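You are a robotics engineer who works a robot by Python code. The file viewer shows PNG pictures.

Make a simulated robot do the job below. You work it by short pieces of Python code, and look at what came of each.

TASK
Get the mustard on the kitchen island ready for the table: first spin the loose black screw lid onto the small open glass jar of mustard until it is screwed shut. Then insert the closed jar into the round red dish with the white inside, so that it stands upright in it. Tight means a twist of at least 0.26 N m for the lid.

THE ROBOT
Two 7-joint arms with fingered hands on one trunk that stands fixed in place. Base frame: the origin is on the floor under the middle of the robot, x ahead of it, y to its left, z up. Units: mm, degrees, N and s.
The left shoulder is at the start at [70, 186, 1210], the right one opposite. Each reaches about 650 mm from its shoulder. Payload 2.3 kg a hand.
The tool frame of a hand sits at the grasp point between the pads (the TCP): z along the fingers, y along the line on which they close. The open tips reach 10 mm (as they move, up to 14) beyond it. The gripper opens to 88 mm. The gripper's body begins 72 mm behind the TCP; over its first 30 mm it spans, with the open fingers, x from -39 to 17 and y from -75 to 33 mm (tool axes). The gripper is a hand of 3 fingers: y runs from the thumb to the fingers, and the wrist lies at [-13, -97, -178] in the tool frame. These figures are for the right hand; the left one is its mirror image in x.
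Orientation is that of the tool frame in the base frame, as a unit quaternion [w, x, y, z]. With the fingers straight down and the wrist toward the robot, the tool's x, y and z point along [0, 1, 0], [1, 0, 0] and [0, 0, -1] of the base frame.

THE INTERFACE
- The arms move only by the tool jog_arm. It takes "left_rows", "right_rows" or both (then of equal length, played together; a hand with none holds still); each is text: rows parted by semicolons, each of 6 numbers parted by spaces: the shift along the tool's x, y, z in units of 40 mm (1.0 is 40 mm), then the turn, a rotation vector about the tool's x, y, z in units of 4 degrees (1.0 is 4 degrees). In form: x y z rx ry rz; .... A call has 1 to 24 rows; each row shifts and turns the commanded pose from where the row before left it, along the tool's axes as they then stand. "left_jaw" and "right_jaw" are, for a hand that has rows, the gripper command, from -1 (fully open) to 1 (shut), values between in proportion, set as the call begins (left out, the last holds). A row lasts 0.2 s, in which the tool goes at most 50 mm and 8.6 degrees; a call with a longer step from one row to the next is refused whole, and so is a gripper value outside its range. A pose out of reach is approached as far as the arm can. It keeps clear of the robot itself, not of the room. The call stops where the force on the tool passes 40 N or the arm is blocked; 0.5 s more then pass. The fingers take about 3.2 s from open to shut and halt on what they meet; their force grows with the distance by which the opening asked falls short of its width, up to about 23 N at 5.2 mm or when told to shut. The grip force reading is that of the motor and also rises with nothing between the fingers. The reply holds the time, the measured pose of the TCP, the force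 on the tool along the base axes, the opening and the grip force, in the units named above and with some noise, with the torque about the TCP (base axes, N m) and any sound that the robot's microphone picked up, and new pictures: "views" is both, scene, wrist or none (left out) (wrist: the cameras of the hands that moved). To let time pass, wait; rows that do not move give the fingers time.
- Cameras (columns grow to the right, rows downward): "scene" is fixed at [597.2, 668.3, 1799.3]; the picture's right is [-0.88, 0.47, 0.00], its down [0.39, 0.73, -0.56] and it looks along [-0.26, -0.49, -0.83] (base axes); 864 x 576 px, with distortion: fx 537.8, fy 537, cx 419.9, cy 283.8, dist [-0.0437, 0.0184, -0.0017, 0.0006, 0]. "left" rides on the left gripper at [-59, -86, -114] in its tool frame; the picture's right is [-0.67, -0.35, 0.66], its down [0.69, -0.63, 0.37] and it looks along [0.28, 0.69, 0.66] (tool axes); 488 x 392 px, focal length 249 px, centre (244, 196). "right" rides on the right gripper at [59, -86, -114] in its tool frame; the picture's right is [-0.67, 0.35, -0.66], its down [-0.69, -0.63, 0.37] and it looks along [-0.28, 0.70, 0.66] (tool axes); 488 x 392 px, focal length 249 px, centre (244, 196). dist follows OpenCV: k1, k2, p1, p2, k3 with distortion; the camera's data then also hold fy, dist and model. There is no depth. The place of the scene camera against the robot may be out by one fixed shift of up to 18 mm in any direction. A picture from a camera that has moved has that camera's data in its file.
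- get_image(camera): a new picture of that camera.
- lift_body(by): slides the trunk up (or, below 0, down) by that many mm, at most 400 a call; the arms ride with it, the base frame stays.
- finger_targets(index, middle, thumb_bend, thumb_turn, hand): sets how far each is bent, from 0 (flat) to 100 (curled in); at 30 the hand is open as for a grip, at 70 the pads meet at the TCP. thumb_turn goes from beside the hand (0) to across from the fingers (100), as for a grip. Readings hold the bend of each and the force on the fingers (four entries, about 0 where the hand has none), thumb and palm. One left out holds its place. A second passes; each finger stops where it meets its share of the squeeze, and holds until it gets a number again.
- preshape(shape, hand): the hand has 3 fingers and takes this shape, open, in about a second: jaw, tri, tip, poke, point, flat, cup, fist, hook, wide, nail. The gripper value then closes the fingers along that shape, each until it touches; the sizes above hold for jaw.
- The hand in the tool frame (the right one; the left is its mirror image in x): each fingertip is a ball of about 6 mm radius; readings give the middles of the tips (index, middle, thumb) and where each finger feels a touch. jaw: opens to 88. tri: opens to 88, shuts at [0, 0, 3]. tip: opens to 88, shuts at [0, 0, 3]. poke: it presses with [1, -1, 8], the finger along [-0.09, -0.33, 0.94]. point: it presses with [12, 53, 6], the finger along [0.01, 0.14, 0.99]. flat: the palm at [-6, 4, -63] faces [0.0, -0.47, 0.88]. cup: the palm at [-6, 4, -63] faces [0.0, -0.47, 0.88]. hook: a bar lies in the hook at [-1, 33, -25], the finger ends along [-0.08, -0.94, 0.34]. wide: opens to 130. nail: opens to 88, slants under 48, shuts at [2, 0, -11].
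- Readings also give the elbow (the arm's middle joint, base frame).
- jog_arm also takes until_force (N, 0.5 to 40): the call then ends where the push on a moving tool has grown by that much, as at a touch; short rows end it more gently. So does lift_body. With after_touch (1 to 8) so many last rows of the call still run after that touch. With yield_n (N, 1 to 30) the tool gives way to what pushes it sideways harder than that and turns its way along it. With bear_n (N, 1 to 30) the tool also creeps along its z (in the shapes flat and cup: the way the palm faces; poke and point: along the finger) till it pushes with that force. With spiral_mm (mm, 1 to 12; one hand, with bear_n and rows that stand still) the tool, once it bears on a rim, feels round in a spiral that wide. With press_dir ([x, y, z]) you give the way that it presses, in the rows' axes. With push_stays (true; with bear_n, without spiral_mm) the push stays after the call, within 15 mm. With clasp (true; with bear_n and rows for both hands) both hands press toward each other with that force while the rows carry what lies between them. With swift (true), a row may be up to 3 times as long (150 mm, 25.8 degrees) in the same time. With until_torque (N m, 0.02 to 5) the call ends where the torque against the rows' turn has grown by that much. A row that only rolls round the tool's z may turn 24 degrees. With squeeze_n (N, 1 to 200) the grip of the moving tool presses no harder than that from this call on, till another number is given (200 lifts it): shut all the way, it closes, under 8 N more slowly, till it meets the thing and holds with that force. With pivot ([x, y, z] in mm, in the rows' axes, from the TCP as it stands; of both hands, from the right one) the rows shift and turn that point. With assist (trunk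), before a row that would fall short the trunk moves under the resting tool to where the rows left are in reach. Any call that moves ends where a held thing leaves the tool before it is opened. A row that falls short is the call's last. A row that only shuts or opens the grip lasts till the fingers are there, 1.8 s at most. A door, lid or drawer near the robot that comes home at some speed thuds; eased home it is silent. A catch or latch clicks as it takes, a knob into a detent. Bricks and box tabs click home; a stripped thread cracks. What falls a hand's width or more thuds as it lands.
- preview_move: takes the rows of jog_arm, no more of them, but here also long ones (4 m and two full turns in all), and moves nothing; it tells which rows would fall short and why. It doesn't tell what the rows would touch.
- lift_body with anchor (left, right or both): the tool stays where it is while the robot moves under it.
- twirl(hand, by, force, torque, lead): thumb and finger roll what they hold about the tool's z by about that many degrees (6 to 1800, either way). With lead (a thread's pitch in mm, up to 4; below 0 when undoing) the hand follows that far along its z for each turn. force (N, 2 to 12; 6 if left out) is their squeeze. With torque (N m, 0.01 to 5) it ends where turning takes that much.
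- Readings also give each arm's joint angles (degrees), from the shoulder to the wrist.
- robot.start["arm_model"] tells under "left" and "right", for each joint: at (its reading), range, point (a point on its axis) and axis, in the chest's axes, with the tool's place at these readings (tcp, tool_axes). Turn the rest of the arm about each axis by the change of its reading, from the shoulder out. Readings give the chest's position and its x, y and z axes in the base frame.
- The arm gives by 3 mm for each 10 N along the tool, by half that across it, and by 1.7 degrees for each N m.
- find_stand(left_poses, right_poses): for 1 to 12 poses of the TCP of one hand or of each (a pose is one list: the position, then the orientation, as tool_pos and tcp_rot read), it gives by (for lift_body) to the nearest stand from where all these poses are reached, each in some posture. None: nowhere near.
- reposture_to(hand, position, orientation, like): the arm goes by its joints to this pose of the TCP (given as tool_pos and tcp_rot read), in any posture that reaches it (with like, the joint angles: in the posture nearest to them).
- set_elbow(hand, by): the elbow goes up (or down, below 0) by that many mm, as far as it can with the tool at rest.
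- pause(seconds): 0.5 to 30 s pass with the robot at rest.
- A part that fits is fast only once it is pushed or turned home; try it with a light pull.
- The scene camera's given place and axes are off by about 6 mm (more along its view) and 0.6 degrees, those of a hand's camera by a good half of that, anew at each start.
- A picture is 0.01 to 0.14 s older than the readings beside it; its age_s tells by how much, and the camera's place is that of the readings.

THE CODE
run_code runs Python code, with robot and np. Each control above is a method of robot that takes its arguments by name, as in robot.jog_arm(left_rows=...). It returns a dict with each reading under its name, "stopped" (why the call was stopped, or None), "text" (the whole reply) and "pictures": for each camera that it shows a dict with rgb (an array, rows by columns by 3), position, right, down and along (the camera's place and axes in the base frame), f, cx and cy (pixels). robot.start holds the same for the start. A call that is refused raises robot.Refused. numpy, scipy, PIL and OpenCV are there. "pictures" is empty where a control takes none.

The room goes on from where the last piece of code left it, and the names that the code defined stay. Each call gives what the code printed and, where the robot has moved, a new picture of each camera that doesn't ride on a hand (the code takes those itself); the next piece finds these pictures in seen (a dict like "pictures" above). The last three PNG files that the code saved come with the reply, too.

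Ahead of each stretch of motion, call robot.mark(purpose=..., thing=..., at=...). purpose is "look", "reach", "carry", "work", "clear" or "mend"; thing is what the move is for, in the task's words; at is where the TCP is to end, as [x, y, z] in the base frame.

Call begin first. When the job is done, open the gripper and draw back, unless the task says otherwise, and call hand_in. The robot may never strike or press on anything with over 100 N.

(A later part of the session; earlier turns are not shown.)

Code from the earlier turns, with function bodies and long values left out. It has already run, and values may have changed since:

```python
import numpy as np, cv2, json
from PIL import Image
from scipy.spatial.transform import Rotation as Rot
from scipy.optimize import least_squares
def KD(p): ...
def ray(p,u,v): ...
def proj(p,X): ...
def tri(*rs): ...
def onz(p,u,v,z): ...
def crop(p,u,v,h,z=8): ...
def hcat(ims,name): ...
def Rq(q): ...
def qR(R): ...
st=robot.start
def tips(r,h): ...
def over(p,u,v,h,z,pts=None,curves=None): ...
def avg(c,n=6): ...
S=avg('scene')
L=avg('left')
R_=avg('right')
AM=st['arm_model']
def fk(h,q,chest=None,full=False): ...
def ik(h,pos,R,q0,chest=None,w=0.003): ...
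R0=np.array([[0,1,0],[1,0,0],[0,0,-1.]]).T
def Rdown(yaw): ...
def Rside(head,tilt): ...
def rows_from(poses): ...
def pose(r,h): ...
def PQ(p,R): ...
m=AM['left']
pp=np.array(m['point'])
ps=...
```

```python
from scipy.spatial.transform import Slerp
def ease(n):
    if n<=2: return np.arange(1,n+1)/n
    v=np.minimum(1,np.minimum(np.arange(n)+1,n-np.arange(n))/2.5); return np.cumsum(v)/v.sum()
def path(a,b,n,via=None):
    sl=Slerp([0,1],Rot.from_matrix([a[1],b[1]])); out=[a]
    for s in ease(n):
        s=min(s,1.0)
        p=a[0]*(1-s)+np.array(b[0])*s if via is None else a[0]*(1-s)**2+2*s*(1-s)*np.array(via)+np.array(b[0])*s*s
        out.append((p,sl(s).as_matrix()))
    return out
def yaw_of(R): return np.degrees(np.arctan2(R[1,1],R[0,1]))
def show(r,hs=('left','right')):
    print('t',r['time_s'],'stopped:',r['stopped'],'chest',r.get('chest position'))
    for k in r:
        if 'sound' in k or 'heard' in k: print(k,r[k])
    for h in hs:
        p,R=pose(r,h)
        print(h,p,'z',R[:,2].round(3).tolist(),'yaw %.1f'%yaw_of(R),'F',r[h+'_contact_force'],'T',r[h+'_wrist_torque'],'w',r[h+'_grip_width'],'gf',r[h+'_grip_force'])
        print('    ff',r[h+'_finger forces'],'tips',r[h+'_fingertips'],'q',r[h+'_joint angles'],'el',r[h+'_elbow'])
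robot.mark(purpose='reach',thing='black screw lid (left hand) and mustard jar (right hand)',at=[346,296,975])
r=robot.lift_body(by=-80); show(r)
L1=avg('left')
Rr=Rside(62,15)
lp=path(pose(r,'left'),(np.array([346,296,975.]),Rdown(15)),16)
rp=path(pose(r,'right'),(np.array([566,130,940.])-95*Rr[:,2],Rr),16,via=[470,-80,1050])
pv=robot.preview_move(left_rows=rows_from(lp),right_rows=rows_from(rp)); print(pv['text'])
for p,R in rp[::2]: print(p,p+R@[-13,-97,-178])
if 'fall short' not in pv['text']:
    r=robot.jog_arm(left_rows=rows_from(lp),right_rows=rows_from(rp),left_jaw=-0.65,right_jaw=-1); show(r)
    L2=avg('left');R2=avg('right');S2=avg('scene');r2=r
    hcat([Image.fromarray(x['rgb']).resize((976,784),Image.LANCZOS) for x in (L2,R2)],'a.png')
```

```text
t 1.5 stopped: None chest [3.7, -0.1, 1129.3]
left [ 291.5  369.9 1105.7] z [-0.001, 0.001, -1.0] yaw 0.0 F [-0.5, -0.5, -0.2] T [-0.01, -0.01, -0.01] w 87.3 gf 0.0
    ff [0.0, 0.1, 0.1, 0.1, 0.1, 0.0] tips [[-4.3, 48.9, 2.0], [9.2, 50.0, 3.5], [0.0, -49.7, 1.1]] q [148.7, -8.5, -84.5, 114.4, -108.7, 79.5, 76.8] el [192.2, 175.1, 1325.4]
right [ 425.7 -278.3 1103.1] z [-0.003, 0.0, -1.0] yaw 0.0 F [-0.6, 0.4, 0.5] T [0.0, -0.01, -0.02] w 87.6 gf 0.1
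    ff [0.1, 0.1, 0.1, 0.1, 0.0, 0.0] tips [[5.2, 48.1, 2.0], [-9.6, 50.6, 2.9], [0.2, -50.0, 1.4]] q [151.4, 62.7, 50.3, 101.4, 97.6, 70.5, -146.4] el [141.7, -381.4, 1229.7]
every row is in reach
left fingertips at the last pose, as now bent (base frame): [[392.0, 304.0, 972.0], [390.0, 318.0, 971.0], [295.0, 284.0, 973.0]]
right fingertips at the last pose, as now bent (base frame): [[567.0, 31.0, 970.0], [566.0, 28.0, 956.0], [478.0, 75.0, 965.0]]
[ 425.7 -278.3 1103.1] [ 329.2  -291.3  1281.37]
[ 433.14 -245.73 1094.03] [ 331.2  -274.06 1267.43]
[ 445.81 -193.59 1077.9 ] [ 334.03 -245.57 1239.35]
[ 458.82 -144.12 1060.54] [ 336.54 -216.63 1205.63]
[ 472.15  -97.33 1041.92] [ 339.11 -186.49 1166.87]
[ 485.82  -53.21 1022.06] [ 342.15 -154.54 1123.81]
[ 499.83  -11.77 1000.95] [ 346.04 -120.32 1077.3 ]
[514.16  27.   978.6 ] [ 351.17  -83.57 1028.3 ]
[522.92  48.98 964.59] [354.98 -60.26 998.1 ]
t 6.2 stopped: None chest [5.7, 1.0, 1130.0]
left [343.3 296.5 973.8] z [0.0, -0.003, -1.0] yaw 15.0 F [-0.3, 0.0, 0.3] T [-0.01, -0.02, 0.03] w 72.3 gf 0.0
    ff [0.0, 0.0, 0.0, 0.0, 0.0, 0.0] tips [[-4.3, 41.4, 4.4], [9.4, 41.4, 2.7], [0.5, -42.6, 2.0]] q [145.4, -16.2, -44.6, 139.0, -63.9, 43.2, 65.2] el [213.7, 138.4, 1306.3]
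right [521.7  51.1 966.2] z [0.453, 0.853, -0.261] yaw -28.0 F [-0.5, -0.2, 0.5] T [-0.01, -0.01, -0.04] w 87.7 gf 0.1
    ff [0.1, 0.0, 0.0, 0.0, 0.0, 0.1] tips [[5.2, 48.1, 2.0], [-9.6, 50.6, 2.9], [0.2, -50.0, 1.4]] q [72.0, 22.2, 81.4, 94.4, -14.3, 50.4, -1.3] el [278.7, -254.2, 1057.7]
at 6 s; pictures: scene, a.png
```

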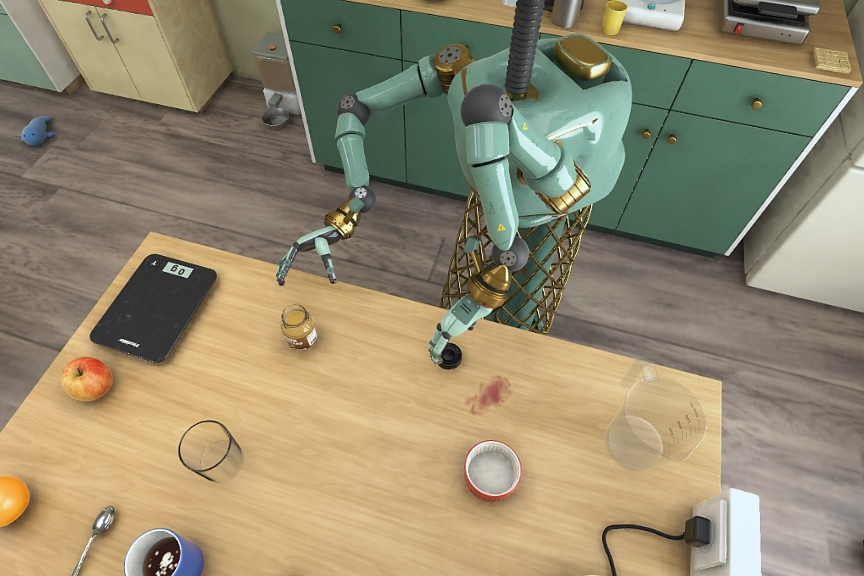

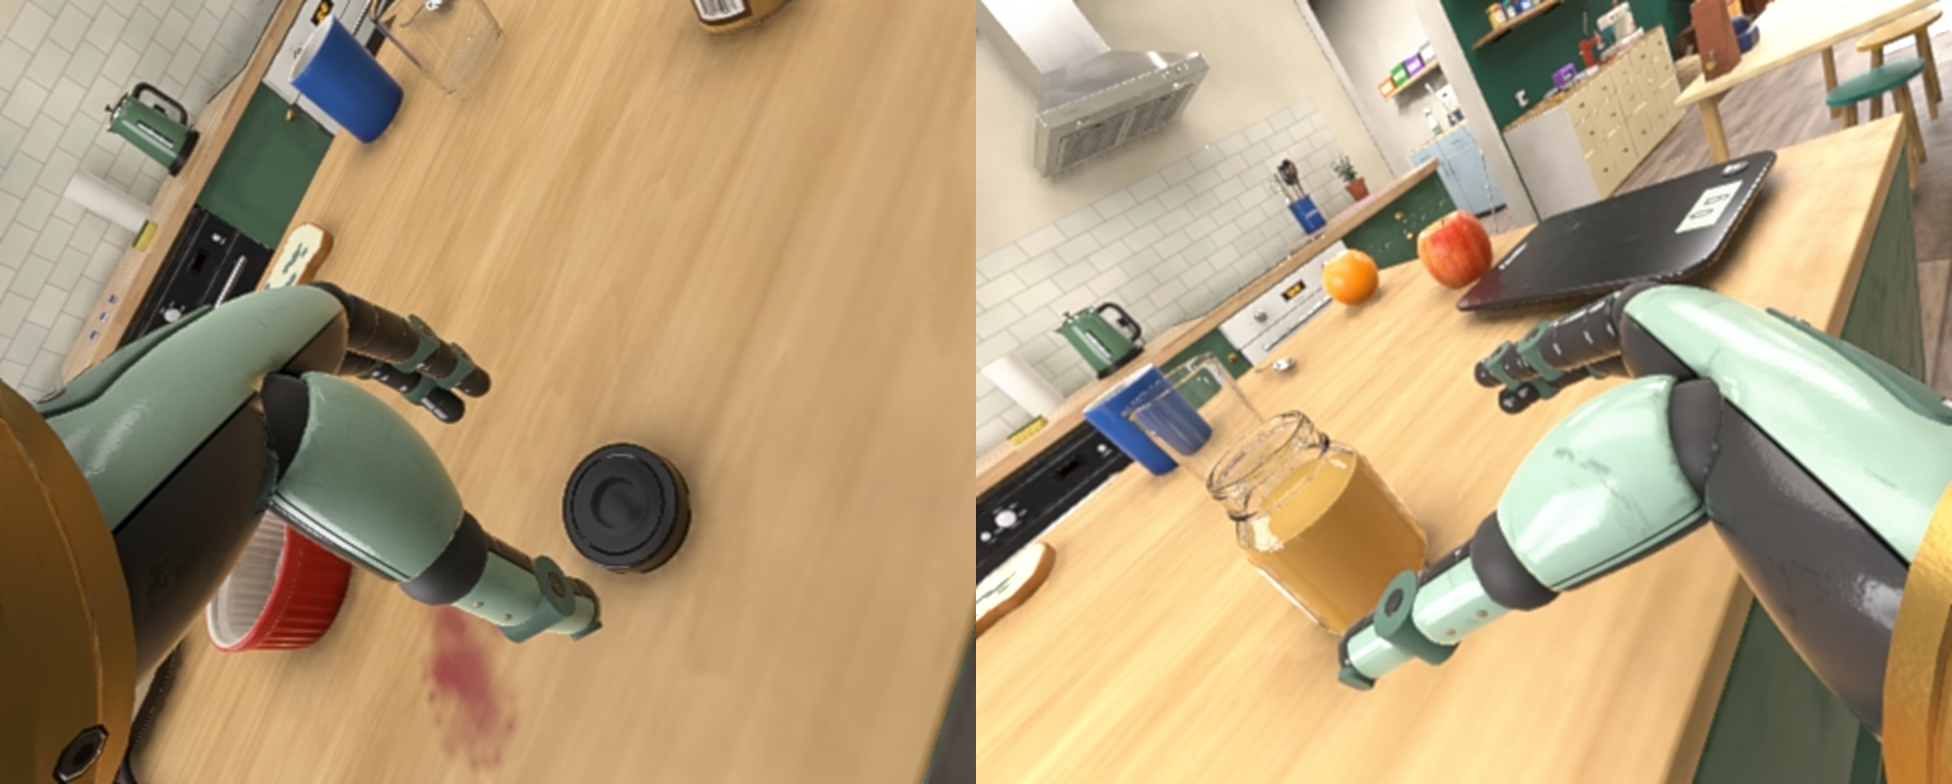

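```python
for p,rr,h in [(L,st,'left'),(L2,r2,'left'),(R_,st,'right'),(R2,r2,'right')]:
    t,R=pose(rr,h); print(h,p['position'],R.T@(p['position']-t),(R.T@p['along']).round(4).tolist())
print(L1['position'],L1['along'].round(4).tolist(),L['along'].round(4).tolist())
crop(R2,172,262,64,9).save('a.png')
hcat([crop(L2,313,254,40,9),crop(L1,*proj(L1,[566,130,945])[0],40,9)],'b.png'); print(proj(L1,[566,130,945]))
hcat([over(S2,305,275,40,9,tips(r2,'right')),over(S2,455,335,40,9,tips(r2,'left'))],'c.png')
```

```text
left [ 204.7  310.3 1299.5] [ -59.64  -84.96 -115.86] [0.2852, 0.6942, 0.6608]
left [ 277.   217.3 1087.2] [ -59.73  -84.53 -113.2 ] [0.287, 0.6947, 0.6595]
right [ 339.6 -219.5 1297.6] [  57.8   -85.62 -114.06] [-0.2839, 0.6961, 0.6594]
right [ 402.3    5.4 1051.8] [  57.58  -83.98 -115.35] [-0.2851, 0.6956, 0.6595]
[ 206.8  310.9 1220.4] [0.6936, 0.2863, -0.661] [0.6933, 0.2861, -0.6614]
[[359.4   31.82]]
at 6 s; pictures: a.png, b.png, c.png
```

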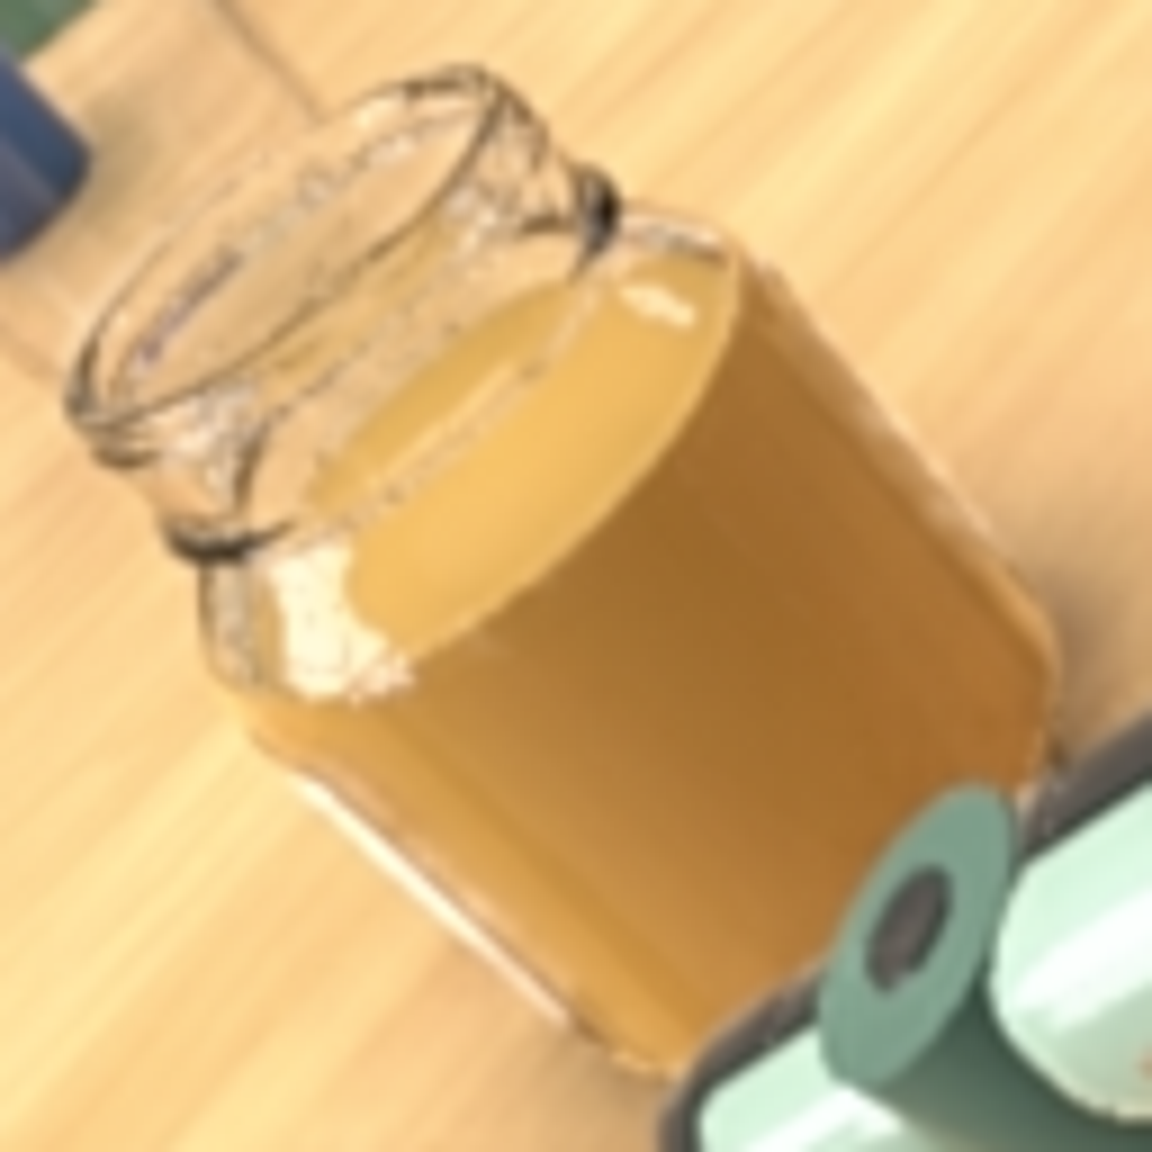

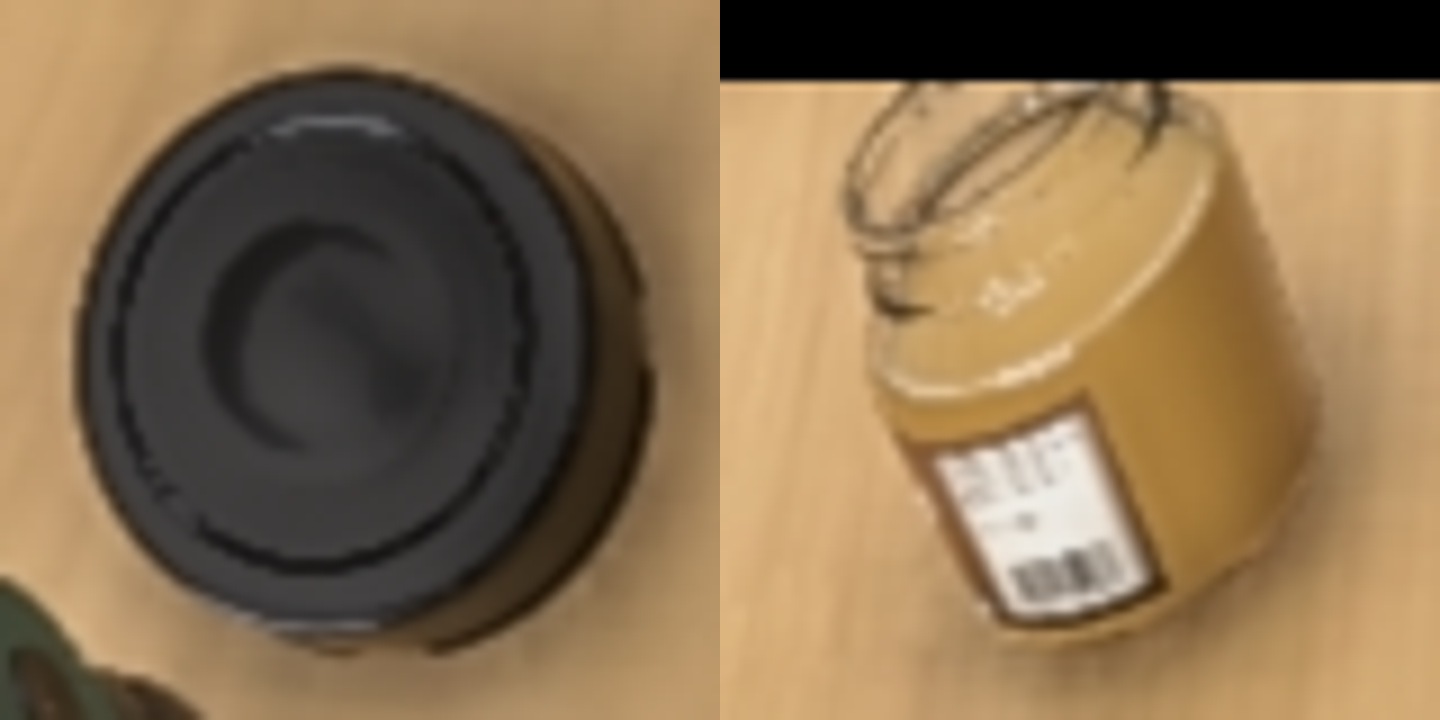

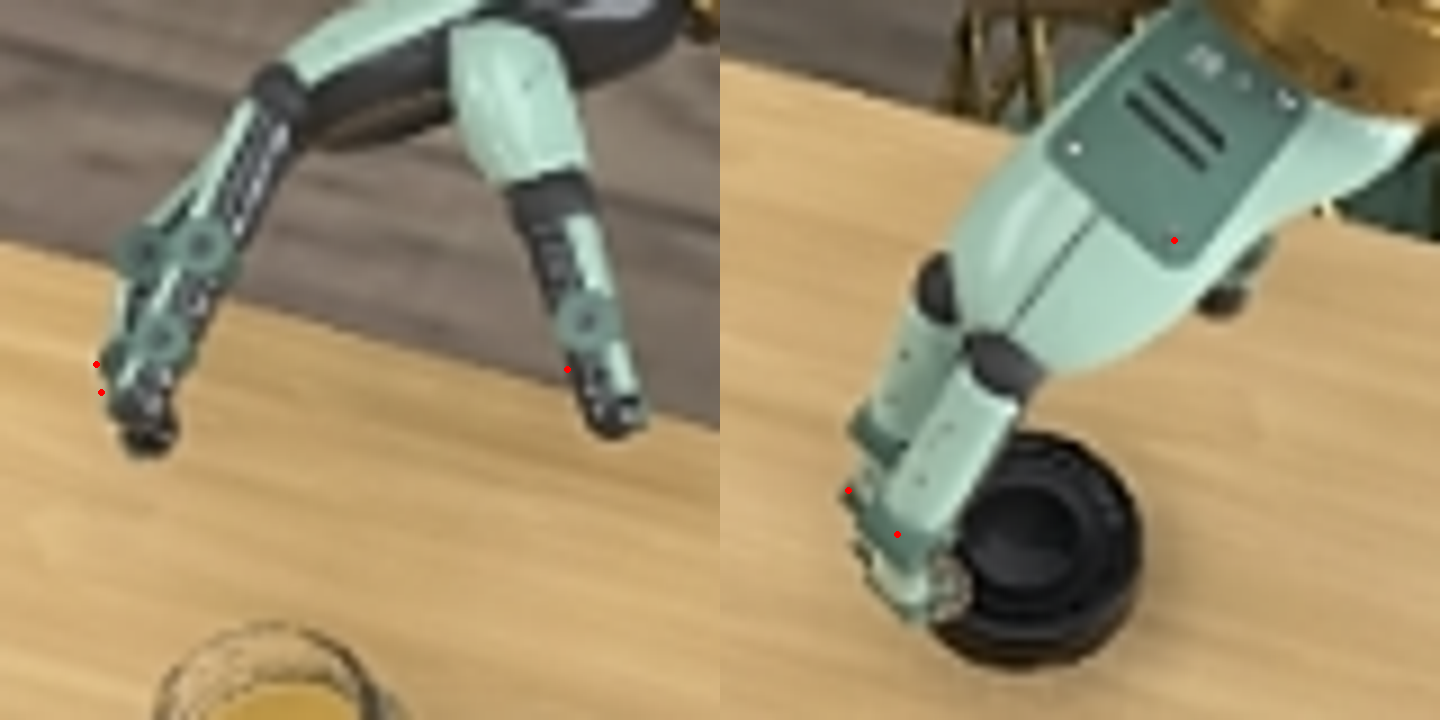

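```python
from scipy.ndimage import map_coordinates
def edge_dark(p,u,v,rmax,angs=range(0,360,15)):
    g=p['rgb'][:,:,0].astype(float); out=[]
    for a in angs:
        t=np.arange(0,rmax,0.1); x=u+t*np.cos(np.radians(a)); y=v+t*np.sin(np.radians(a))
        s=map_coordinates(g,[y-.5,x-.5],order=1)
        i=np.argmax(s>128)
        if i>0: out.append((x[i],y[i]))
    return np.array(out)
def cp(o,z,pts,dx=0): return (np.array(pts,float)-[dx,0])/z+o
V={'S':(S,'s'),'L':(L,'l'),'L1':(L1,'l'),'L2':(L2,'l'),'R':(R_,'r'),'R2':(R2,'r')}
def corr(p,e):
    A=np.stack([p['right'],p['down'],p['along']],1); A=Rot.from_matrix(A).as_matrix()
    B=A@Rot.from_rotvec(np.radians(e[3:])).as_matrix(); q=dict(p)
    q['position']=p['position']+A@e[:3]; q['right'],q['down'],q['along']=B.T; return q
def rays(p,uv):
    K,D=KD(p); xy=cv2.undistortPoints(np.array(uv,float).reshape(-1,1,2),K,D)[:,0]
    d=xy[:,:1]*p['right']+xy[:,1:]*p['down']+p['along']; return d/np.linalg.norm(d,axis=1)[:,None]
TH=np.linspace(0,2*np.pi,73)
def circ(x,y,z,r): return np.stack([x+r*np.cos(TH),y+r*np.sin(TH),z+0*TH],1)
from scipy.spatial import ConvexHull
def sd_hull(q,uv):
    e=ConvexHull(q).equations; return (uv@e[:,:2].T+e[:,2]).max(1)
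def side(p,uv,x,y,r):
    d=rays(p,uv)[:,:2]; n=np.linalg.norm(d,axis=1); d=d/n[:,None]; c=np.array([x,y])-p['position'][:2]
    return (np.abs(d[:,0]*c[1]-d[:,1]*c[0])-r)*p['f']/(np.linalg.norm(c)/n)
lidE={'S':edge_dark(S,448.5,355.5,20),'L':edge_dark(L,398.5,222,28),'L2':edge_dark(L2,313,254,38)}
u=proj(L1,onz(L,398.5,222,908))[0]; lidE['L1']=edge_dark(L1,*u,34)
mouth={'R2':cp((108,198),9,[(68,405),(85,360),(130,290),(190,222),(255,165),(330,120),(400,85),(460,66),(490,80),(480,125),(440,190),(380,255),(300,320),(220,375),(150,410),(100,422)]),
 'L':cp((337,28),9,[(778,225),(800,170),(850,115),(910,72),(970,57),(1015,75),(1030,115),(1000,175),(940,230),(870,265),(810,268)],640),
 'S':cp((266,295),10,[(160,215),(185,145),(240,100),(300,92),(360,115),(400,170),(395,230),(350,280),(270,305),(200,290)])}
sides={'R2':cp((108,198),9,[(300,790),(430,910),(560,1025),(790,290),(900,440),(1020,590)]),
 'L':cp((337,28),9,[(830,470),(880,560),(1130,230),(1175,370)],640),
 'L1':cp((319,-9),9,[(905,470),(970,590),(1250,210),(1300,345)],720),
 'S':cp((266,295),10,[(175,400),(215,490),(490,290),(510,380)])}
bott={'L':cp((337,28),9,[(950,592),(1030,580),(1110,530),(1170,470)],640),'S':cp((266,295),10,[(300,552),(380,545),(460,505)]),
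      'L1':cp((319,-9),9,[(1050,648),(1130,630),(1210,585),(1280,520)],720)}
fixed=[('S',tips(st,'right')[2],(298.3,65.4),1),('S',tips(st,'right')[0],(249.3,82.3),1),('S',tips(r2,'right')[2],(333.2,280.7),.8),('S',tips(r2,'right')[1],(281.4,283.0),.8),('S',tips(r2,'left')[2],(470.6,327.2),1)]
for i,uv in enumerate([(234.2,185),(222.5,198.5),(295.8,319.2)]): fixed.append(('L',tips(st,'left')[i],uv,2.5))
for i,uv in enumerate([(255.2,186.7),(267.8,200),(192.5,323.8)]): fixed+= [('R',tips(st,'right')[i],uv,3),('R2',tips(r2,'right')[i],uv,3)]
for i,uv in enumerate([(238.5,191.5),(225.5,204.5)]): fixed.append(('L2',tips(r2,'left')[i],uv,2.5))
corner={'S':(151,232),'R':(217.5,158),'R2':(462.7,56.5)}
orange={'L':(243,41),'R2':(187.5,138.5)}
names='z0 lx ly lh lr jx jy jh mr br cx cy ox oy oz'.split()
g0=[900,346,296,13,25,566,130,85,23,30,770,-270,1081,206,940]
def unpack(x):
    E={'s':x[:6],'l':x[6:12],'r':x[12:18]}; G=dict(zip(names,x[18:18+len(names)])); n=x[18+len(names):].reshape(-1,3)
    C={}
    for i,(k,(p,c)) in enumerate(V.items()):
        C[k]=corr(p,E[c]); C[k]['position']=C[k]['position']+n[i]
    return E,G,C,n
def res(x,dbg=False):
    E,G,C,n=unpack(x); o={}
    o['prior']=np.r_[E['s'][:3]/12,E['s'][3:]/.5,E['l'][:3]/2.5,E['l'][3:]/.3,E['r'][:3]/2.5,E['r'][3:]/.3,n.ravel()/.7]
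    for k,uv in lidE.items(): o['lid'+k]=sd_hull(proj(C[k],np.r_[circ(G['lx'],G['ly'],G['z0'],G['lr']),circ(G['lx'],G['ly'],G['z0']+G['lh'],G['lr'])]),uv)/.8
    for k,uv in mouth.items(): o['m'+k]=sd_hull(proj(C[k],circ(G['jx'],G['jy'],G['z0']+G['jh'],G['mr'])),uv)/.9
    for k,uv in sides.items(): o['s'+k]=side(C[k],uv,G['jx'],G['jy'],G['br'])/.8
    for k,uv in bott.items(): o['b'+k]=sd_hull(proj(C[k],circ(G['jx'],G['jy'],G['z0']+2,G['br']-2)),uv)/1.5
    o['fix']=np.concatenate([(proj(C[k],X)[0]-uv)/s for k,X,uv,s in fixed])
    o['cor']=np.concatenate([(proj(C[k],[G['cx'],G['cy'],G['z0']])[0]-uv)/.8 for k,uv in corner.items()])
    o['or']=np.concatenate([(proj(C[k],[G['ox'],G['oy'],G['oz']])[0]-uv)/.8 for k,uv in orange.items()])
    return o if dbg else np.concatenate(list(o.values()))
sol=least_squares(res,np.r_[np.zeros(18),g0,np.zeros(3*len(V))],loss='soft_l1',diff_step=None)
E,G,C,n=unpack(sol.x); sg=np.sqrt(np.diag(np.linalg.inv(sol.jac.T@sol.jac)))
print(E); print({k:(round(v,1),round(s,1)) for (k,v),s in zip(G.items(),sg[18:])})
print({k:round(float(np.sqrt(np.mean(v**2))),2) for k,v in res(sol.x,True).items()}); print(res(sol.x,True)['fix'].reshape(-1,2).tolist())
```

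```text
{'s': array([-3.32, -5.36,  0.48,  0.21, -0.35, -0.1 ]), 'l': array([-0.8 ,  3.33, -0.31, -0.01,  0.44, -0.07]), 'r': array([-1.34,  1.74,  3.25,  0.01, -0.37, -0.  ])}
{'z0': (np.float64(900.1), np.float64(1.3)), 'lx': (np.float64(346.3), np.float64(0.8)), 'ly': (np.float64(290.5), np.float64(0.8)), 'lh': (np.float64(11.7), np.float64(1.1)), 'lr': (np.float64(24.8), np.float64(0.2)), 'jx': (np.float64(571.3), np.float64(0.9)), 'jy': (np.float64(124.9), np.float64(0.8)), 'jh': (np.float64(85.2), np.float64(1.1)), 'mr': (np.float64(21.6), np.float64(0.3)), 'br': (np.float64(30.2), np.float64(0.3)), 'cx': (np.float64(775.1), np.float64(2.2)), 'cy': (np.float64(-280.3), np.float64(2.5)), 'ox': (np.float64(1097.2), np.float64(10.1)), 'oy': (np.float64(195.7), np.float64(2.5)), 'oz': (np.float64(939.3), np.float64(3.9))}
{'prior': 0.62, 'lidS': 0.23, 'lidL': 0.2, 'lidL2': 0.81, 'lidL1': 0.25, 'mR2': 0.45, 'mL': 0.39, 'mS': 0.37, 'sR2': 0.56, 'sL': 0.4, 'sL1': 0.4, 'sS': 0.61, 'bL': 0.18, 'bS': 0.43, 'bL1': 0.23, 'fix': 0.4, 'cor': 0.26, 'or': 0.07}
[[-0.5219834272635353, 0.1725728324377087], [0.8435419160354058, -0.17488661632172864], [-0.08295403516449085, 0.041971499654351874], [0.07727515714677224, 0.12087826125139145], [0.03960263472913539, -0.33675073415116685], [0.22864067924582515, 1.01294935452961], [0.6053155337692943, 0.42015031808883807], [-0.3400542381306195, -0.3795302680663781], [-0.054466432925617404, 0.006100146336242081], [-0.6326107639207995, 0.31216799370092946], [0.14446708634426386, -0.38069739658317303], [-0.4179359321429767, -0.07155266542235002], [0.6050127082233511, -0.3972592684561012], [-0.4421630541251602, 0.1950487294068921], [0.29951211015951457, 0.6482125945121652], [-0.05360110988638098, 0.2119035350059221]]
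at 6 s; pictures: none, as the robot has not moved
```

```python
EST={'left':(np.array([344.4,296.2,973.9]),Rdown(15)),'right':(np.array([522.3,50.1,965.2]),Rr)}
def upd(r,h,tgt,k=0.25):
    p,R=pose(r,h)
    if tgt is None or np.linalg.norm(p-tgt[0])>4: EST[h]=(p,R); return
    dR=Rot.from_matrix(R@tgt[1].T).as_rotvec()
    EST[h]=(tgt[0]+k*(p-tgt[0]),Rot.from_rotvec(dR*(k if np.linalg.norm(dR)<0.02 else 1)).as_matrix()@tgt[1])
def go(left=None,right=None,**kw):
    a={}
    if left: a['left_rows']=rows_from(left)
    if right: a['right_rows']=rows_from(right)
    r=robot.jog_arm(**a,**kw)
    for h,p in (('left',left),('right',right)):
        if p: upd(r,h,None if (r['stopped'] or 'bear_n' in kw) else p[-1])
    show(r,[h for h,p in (('left',left),('right',right)) if p]); return r
def jaw(w): return float(1-2*w/88)
LID=np.array([346.3,290.5]); JAR=np.array([571.3,124.9])
lt=np.r_[LID,914.]-Rdown(15)@[1.5,-0.3,0]
rt=np.r_[JAR,933.]+2*Rr[:,2]
print(robot.preview_move(left_rows=rows_from([EST['left'],(lt,Rdown(15)),(lt+[0,0,100],Rdown(15))]+[(np.r_[JAR,992.],Rdown(a)) for a in range(50,-51,-5)]))['text'])
robot.mark(purpose='reach',thing='black screw lid (left hand) and mustard jar (right hand)',at=lt.tolist())
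r=go(left=path(EST['left'],(lt,Rdown(15)),10,via=lt+[0,0,28]),right=path(EST['right'],(rt,Rr),10,via=rt-45*Rr[:,2]),left_jaw=jaw(63),right_jaw=-1)
r3=r;L3=avg('left');R3=avg('right');S3=avg('scene')
cl=lambda p:corr(p,E['l']); cr=lambda p:corr(p,E['r']); cs=lambda p:corr(p,E['s'])
hcat([over(cl(L3),265,250,90,4,tips(r,'left'),[circ(*LID,912,24.8),circ(*LID,900,24.8)]),over(cr(R3),205,230,120,3,tips(r,'right'),[circ(*JAR,985,21.6),circ(*JAR,933,30.2),circ(*JAR,902,28)])],'a.png')
```

```text
left hand would fall short: row 3, 23 (row 3: the arm is stretched; short by 6.0 mm and 1.0 degrees; no clear posture reaches the last pose from here; it does with the tool turned by [-1.0, -15.0, 0.0] degrees about the base axes; with assist the robot looks for a place from which the rows are in reach)
left fingertips at the last pose, as now bent (base frame): [[594.0, 90.0, 989.0], [604.0, 99.0, 990.0], [543.0, 158.0, 990.0]]
t 9.3 stopped: None chest [5.2, 1.8, 1128.5]
left [345.8 290.3 914.4] z [0.0, -0.003, -1.0] yaw 15.0 F [0.5, -0.2, -0.3] T [0.02, 0.03, -0.04] w 64.4 gf 0.0
    ff [0.0, 0.1, 0.0, 0.0, 0.1, 0.1] tips [[-4.7, 36.9, 4.1], [8.4, 36.0, 2.7], [-0.2, -37.9, 3.0]] q [132.1, -11.3, -37.3, 138.7, -41.0, 48.4, 48.2] el [250.8, 152.4, 1269.9]
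right [571.6 127.4 933.4] z [0.453, 0.853, -0.261] yaw -28.0 F [0.5, 0.1, 0.1] T [-0.05, -0.01, 0.03] w 87.7 gf 0.2
    ff [0.0, 0.1, 0.1, 0.1, 0.0, 0.1] tips [[5.2, 48.1, 2.0], [-9.6, 50.6, 2.9], [0.2, -50.0, 1.4]] q [67.5, -5.3, 82.2, 49.8, -20.3, 34.4, 6.2] el [277.2, -141.7, 1040.9]
at 9 s; pictures: scene, a.png
```

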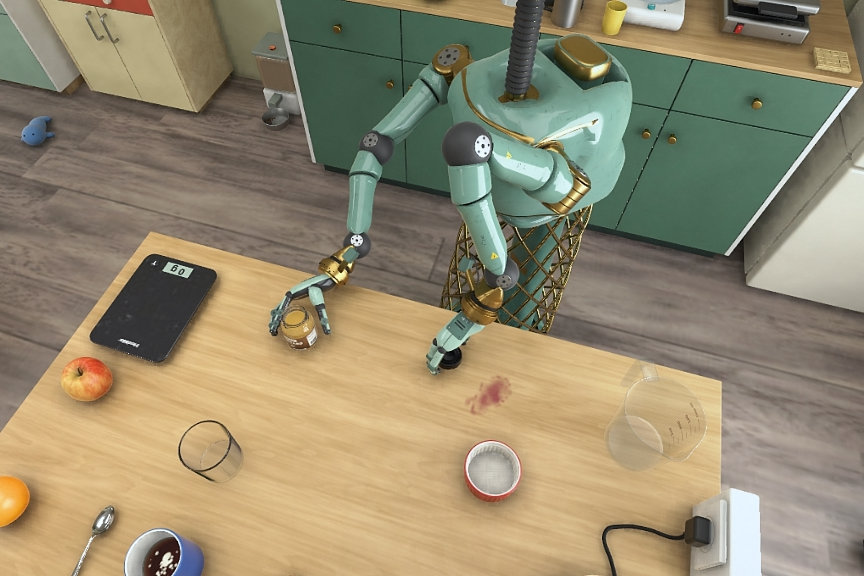

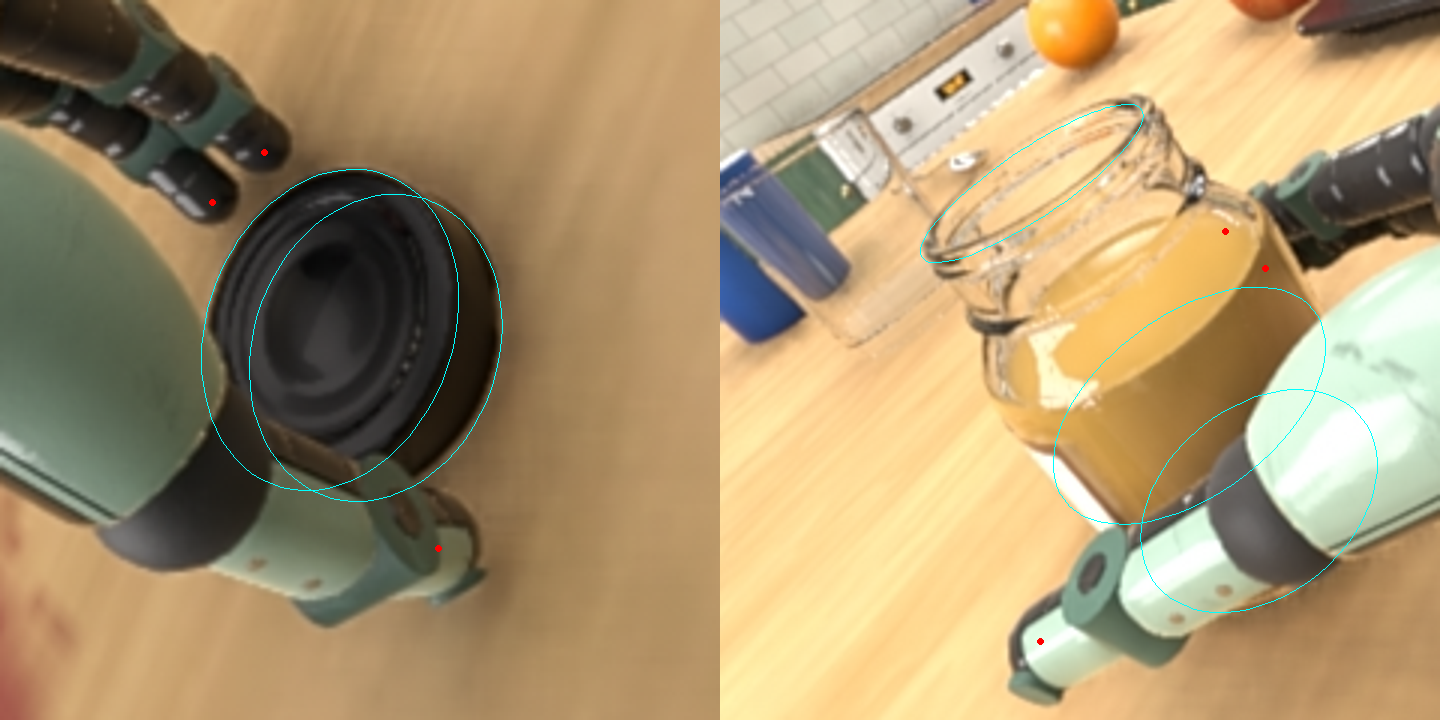

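```python
lt2=EST['left'][0].copy(); lt2[2]=911.3
robot.mark(purpose='reach',thing='black screw lid (left hand) and mustard jar (right hand)',at=lt2.tolist())
lp=[EST['left']]+[(lt2,Rdown(15))]*8
r=go(left=lp,right=[EST['right']]*9,left_jaw=1,right_jaw=1)
print(r['text'])
r4=r;L4=avg('left');R4=avg('right')
hcat([over(cl(L4),265,250,90,4,tips(r,'left'),[circ(*LID,912,24.8),circ(*LID,900,24.8)]),over(cr(R4),205,230,120,3,tips(r,'right'),[circ(*JAR,985,21.6),circ(*JAR,933,30.2),circ(*JAR,902,28)])],'a.png')
```

```text
t 11.4 stopped: None chest [5.6, 2.3, 1128.5]
left [346.8 289.1 911.2] z [0.0, -0.003, -1.0] yaw 15.0 F [-0.1, 0.2, 0.3] T [0.01, 0.0, 0.05] w 38.2 gf 23.2
    ff [14.5, 8.7, 0.0, 0.0, 22.8, 0.0] tips [[-4.8, 25.5, 3.0], [9.7, 24.8, 3.4], [0.1, -29.4, 2.9]] q [131.2, -11.2, -37.1, 138.5, -40.0, 48.9, 47.8] el [254.7, 154.6, 1264.3]
right [572.1 127.6 933.3] z [0.453, 0.853, -0.261] yaw -28.0 F [0.4, 0.2, -0.9] T [-0.01, 0.0, 0.0] w 48.3 gf 22.8
    ff [13.4, 8.2, 0.0, 0.0, 21.9, 0.1] tips [[4.7, 32.5, 2.9], [-9.5, 34.1, 3.1], [-0.9, -30.9, 2.9]] q [67.5, -5.3, 82.2, 49.8, -20.5, 34.3, 6.3] el [277.2, -141.7, 1040.9]
time_s: 11.4
left_tool_pos: [346.8, 289.1, 911.2]
left_tcp_rot: [0.001, 0.609, 0.793, -0.001]
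left_contact_force: [-0.1, 0.2, 0.3]
left_mean force: [0.08, 0.03, -0.29]
left_wrist_torque: [0.01, 0.0, 0.05]
left_grip_width: 38.2
left_grip_force: 23.2
left_shape: jaw
left_bend: [51.0, 52.0, 53.0, 100.0]
left_finger forces: [14.5, 8.7, 0.0, 0.0, 22.8, 0.0]
left_fingertips: [[-4.8, 25.5, 3.0], [9.7, 24.8, 3.4], [0.1, -29.4, 2.9]]
left_touch: [[-5.1, 23.1, 2.6], [7.6, 22.1, 3.0], [-0.1, -26.0, 1.7]]
left_joint angles: [131.2, -11.2, -37.1, 138.5, -40.0, 48.9, 47.8]
left_elbow: [254.7, 154.6, 1264.3]
right_tool_pos: [572.1, 127.6, 933.3]
right_tcp_rot: [-0.313, 0.68, 0.409, 0.521]
right_contact_force: [0.4, 0.2, -0.9]
right_mean force: [0.66, 0.24, 0.08]
right_wrist_torque: [-0.01, 0.0, 0.0]
right_grip_width: 48.3
right_grip_force: 22.8
right_shape: jaw
right_bend: [46.0, 45.0, 50.0, 99.0]
right_finger forces: [13.4, 8.2, 0.0, 0.0, 21.9, 0.1]
right_fingertips: [[4.7, 32.5, 2.9], [-9.5, 34.1, 3.1], [-0.9, -30.9, 2.9]]
right_touch: [[5.1, 30.0, 0.4], [-10.4, 30.7, 2.7], [-0.2, -28.0, -0.3]]
right_joint angles: [67.5, -5.3, 82.2, 49.8, -20.5, 34.3, 6.3]
right_elbow: [277.2, -141.7, 1040.9]
left joints allow a turn about the tool's z of: [230.0, -20.0]
right joints allow a turn about the tool's z of: [70.0, -30.0]
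trunk travel left (down, up): [-688.0, 152.0]
chest position: [5.6, 2.3, 1128.5]
chest axes: [[1.0, 0.0002, -0.0056], [-0.0002, 1.0, -0.002], [0.0056, 0.002, 1.0]]
at 11 s; pictures: scene, a.png
```

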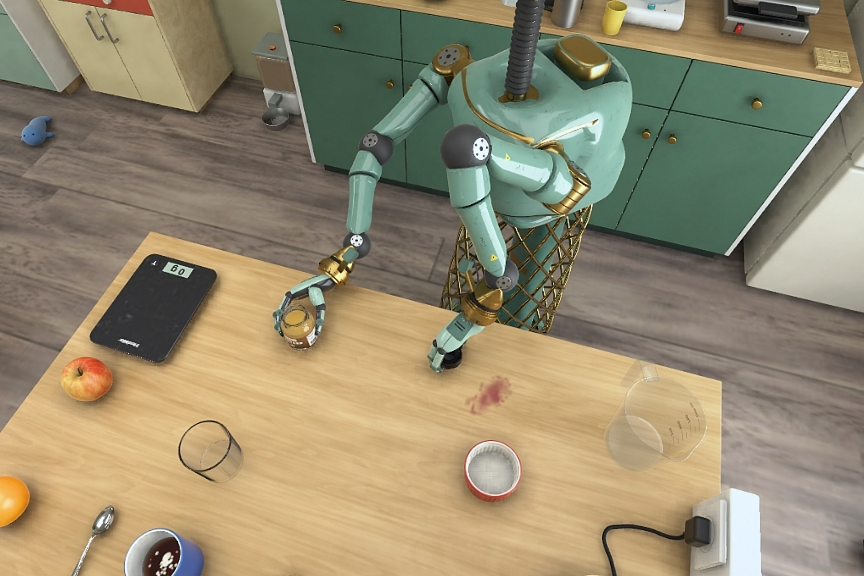

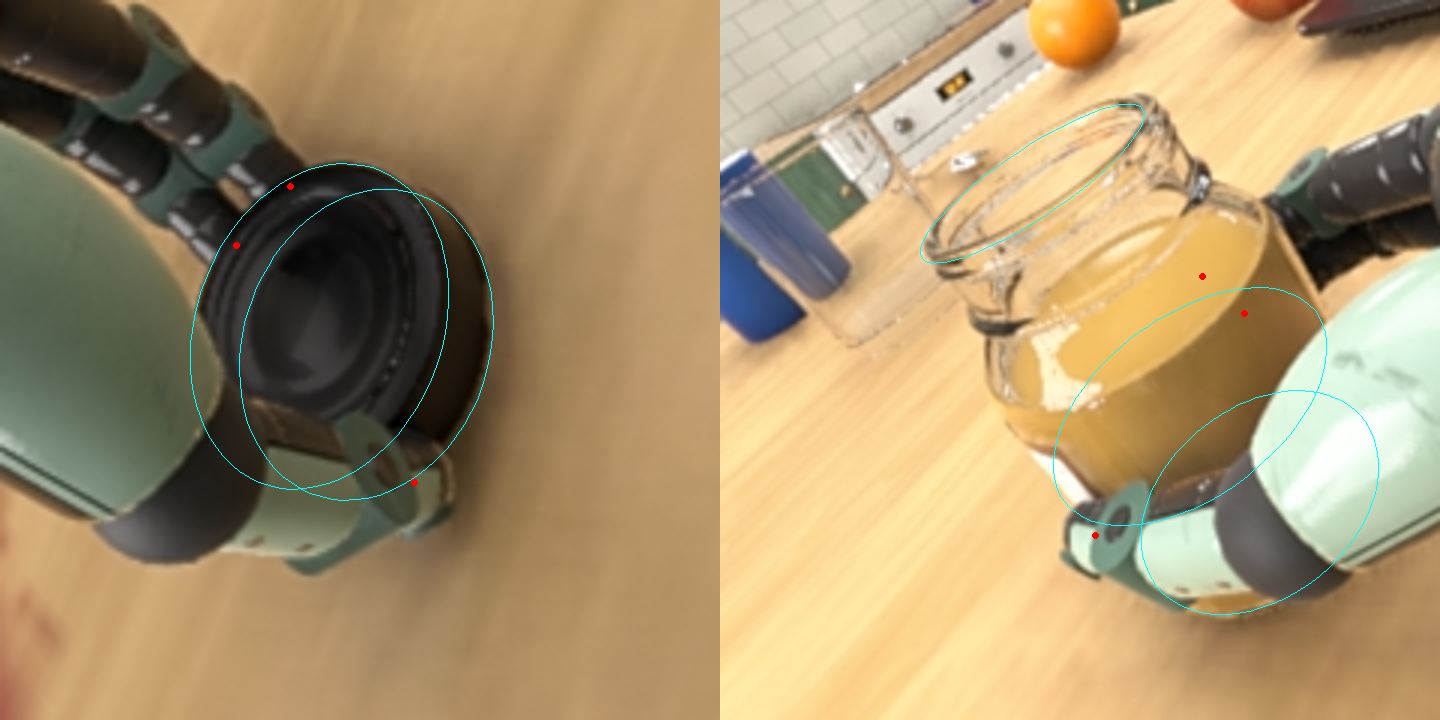

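```python
def path3(a,b,n,v1,v2):
    sl=Slerp([0,1],Rot.from_matrix([a[1],b[1]])); t=np.linspace(0,1,400)[:,None]
    c=a[0]*(1-t)**3+3*t*(1-t)**2*np.array(v1)+3*t*t*(1-t)*np.array(v2)+np.array(b[0])*t**3
    l=np.r_[0,np.cumsum(np.linalg.norm(np.diff(c,axis=0),axis=1))]; l/=l[-1]
    return [a]+[(np.array([np.interp(s,l,c[:,i]) for i in range(3)]),sl(min(s,1)).as_matrix()) for s in ease(n)]
off=np.array([0.5,-1.5,0]); Y0=43
JAR=np.array([571.9,124.6])
t=np.r_[JAR,1004.]-Rdown(Y0)@off
lp=path3(EST['left'],(t,Rdown(Y0)),16,EST['left'][0]+[0,0,130],t+[-50,37,45])
pv=robot.preview_move(left_rows=rows_from(lp)); print(pv['text'])
if 'fall short' not in pv['text']:
    robot.mark(purpose='carry',thing='black screw lid',at=t.tolist())
    r=go(left=lp)
    r5=r;L5=avg('left');R5=avg('right');S5=avg('scene')
    p,R=EST['left']; c=p+R@off
    cv=[circ(c[0],c[1],c[2]+.7,24.8),circ(c[0],c[1],c[2]-11.3,24.8),circ(*JAR,985,21.6)]
    hcat([over(cl(L5),285,250,80,5,None,cv),over(cr(R5),180,170,80,5,None,cv)],'a.png')
    hcat([crop(L5,285,250,80,5),crop(R5,180,170,80,5)],'b.png')
```

```text
every row is in reach
left fingertips at the last pose, as now bent (base frame): [[595.0, 140.0, 1001.0], [585.0, 149.0, 1001.0], [552.0, 106.0, 1001.0]]
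t 13.7 stopped: stopped in row 10 (left hand): the held thing left the tool; the commanded pose is now the measured one chest [6.3, 1.1, 1127.8]
heard thud
left [ 473.6  199.1 1029.2] z [-0.004, -0.003, -1.0] yaw 32.4 F [0.1, -0.1, 0.2] T [0.01, 0.02, -0.01] w 10.0 gf 0.1
    ff [0.1, 0.0, 0.1, 0.1, 0.1, 0.0] tips [[-5.7, 10.7, 3.5], [8.9, 9.8, 3.2], [-0.9, -7.8, 0.3]] q [152.3, -4.1, 3.3, 99.7, -44.0, -28.9, 72.6] el [197.3, 168.3, 1321.4]
at 14 s; pictures: scene, a.png, b.png
```

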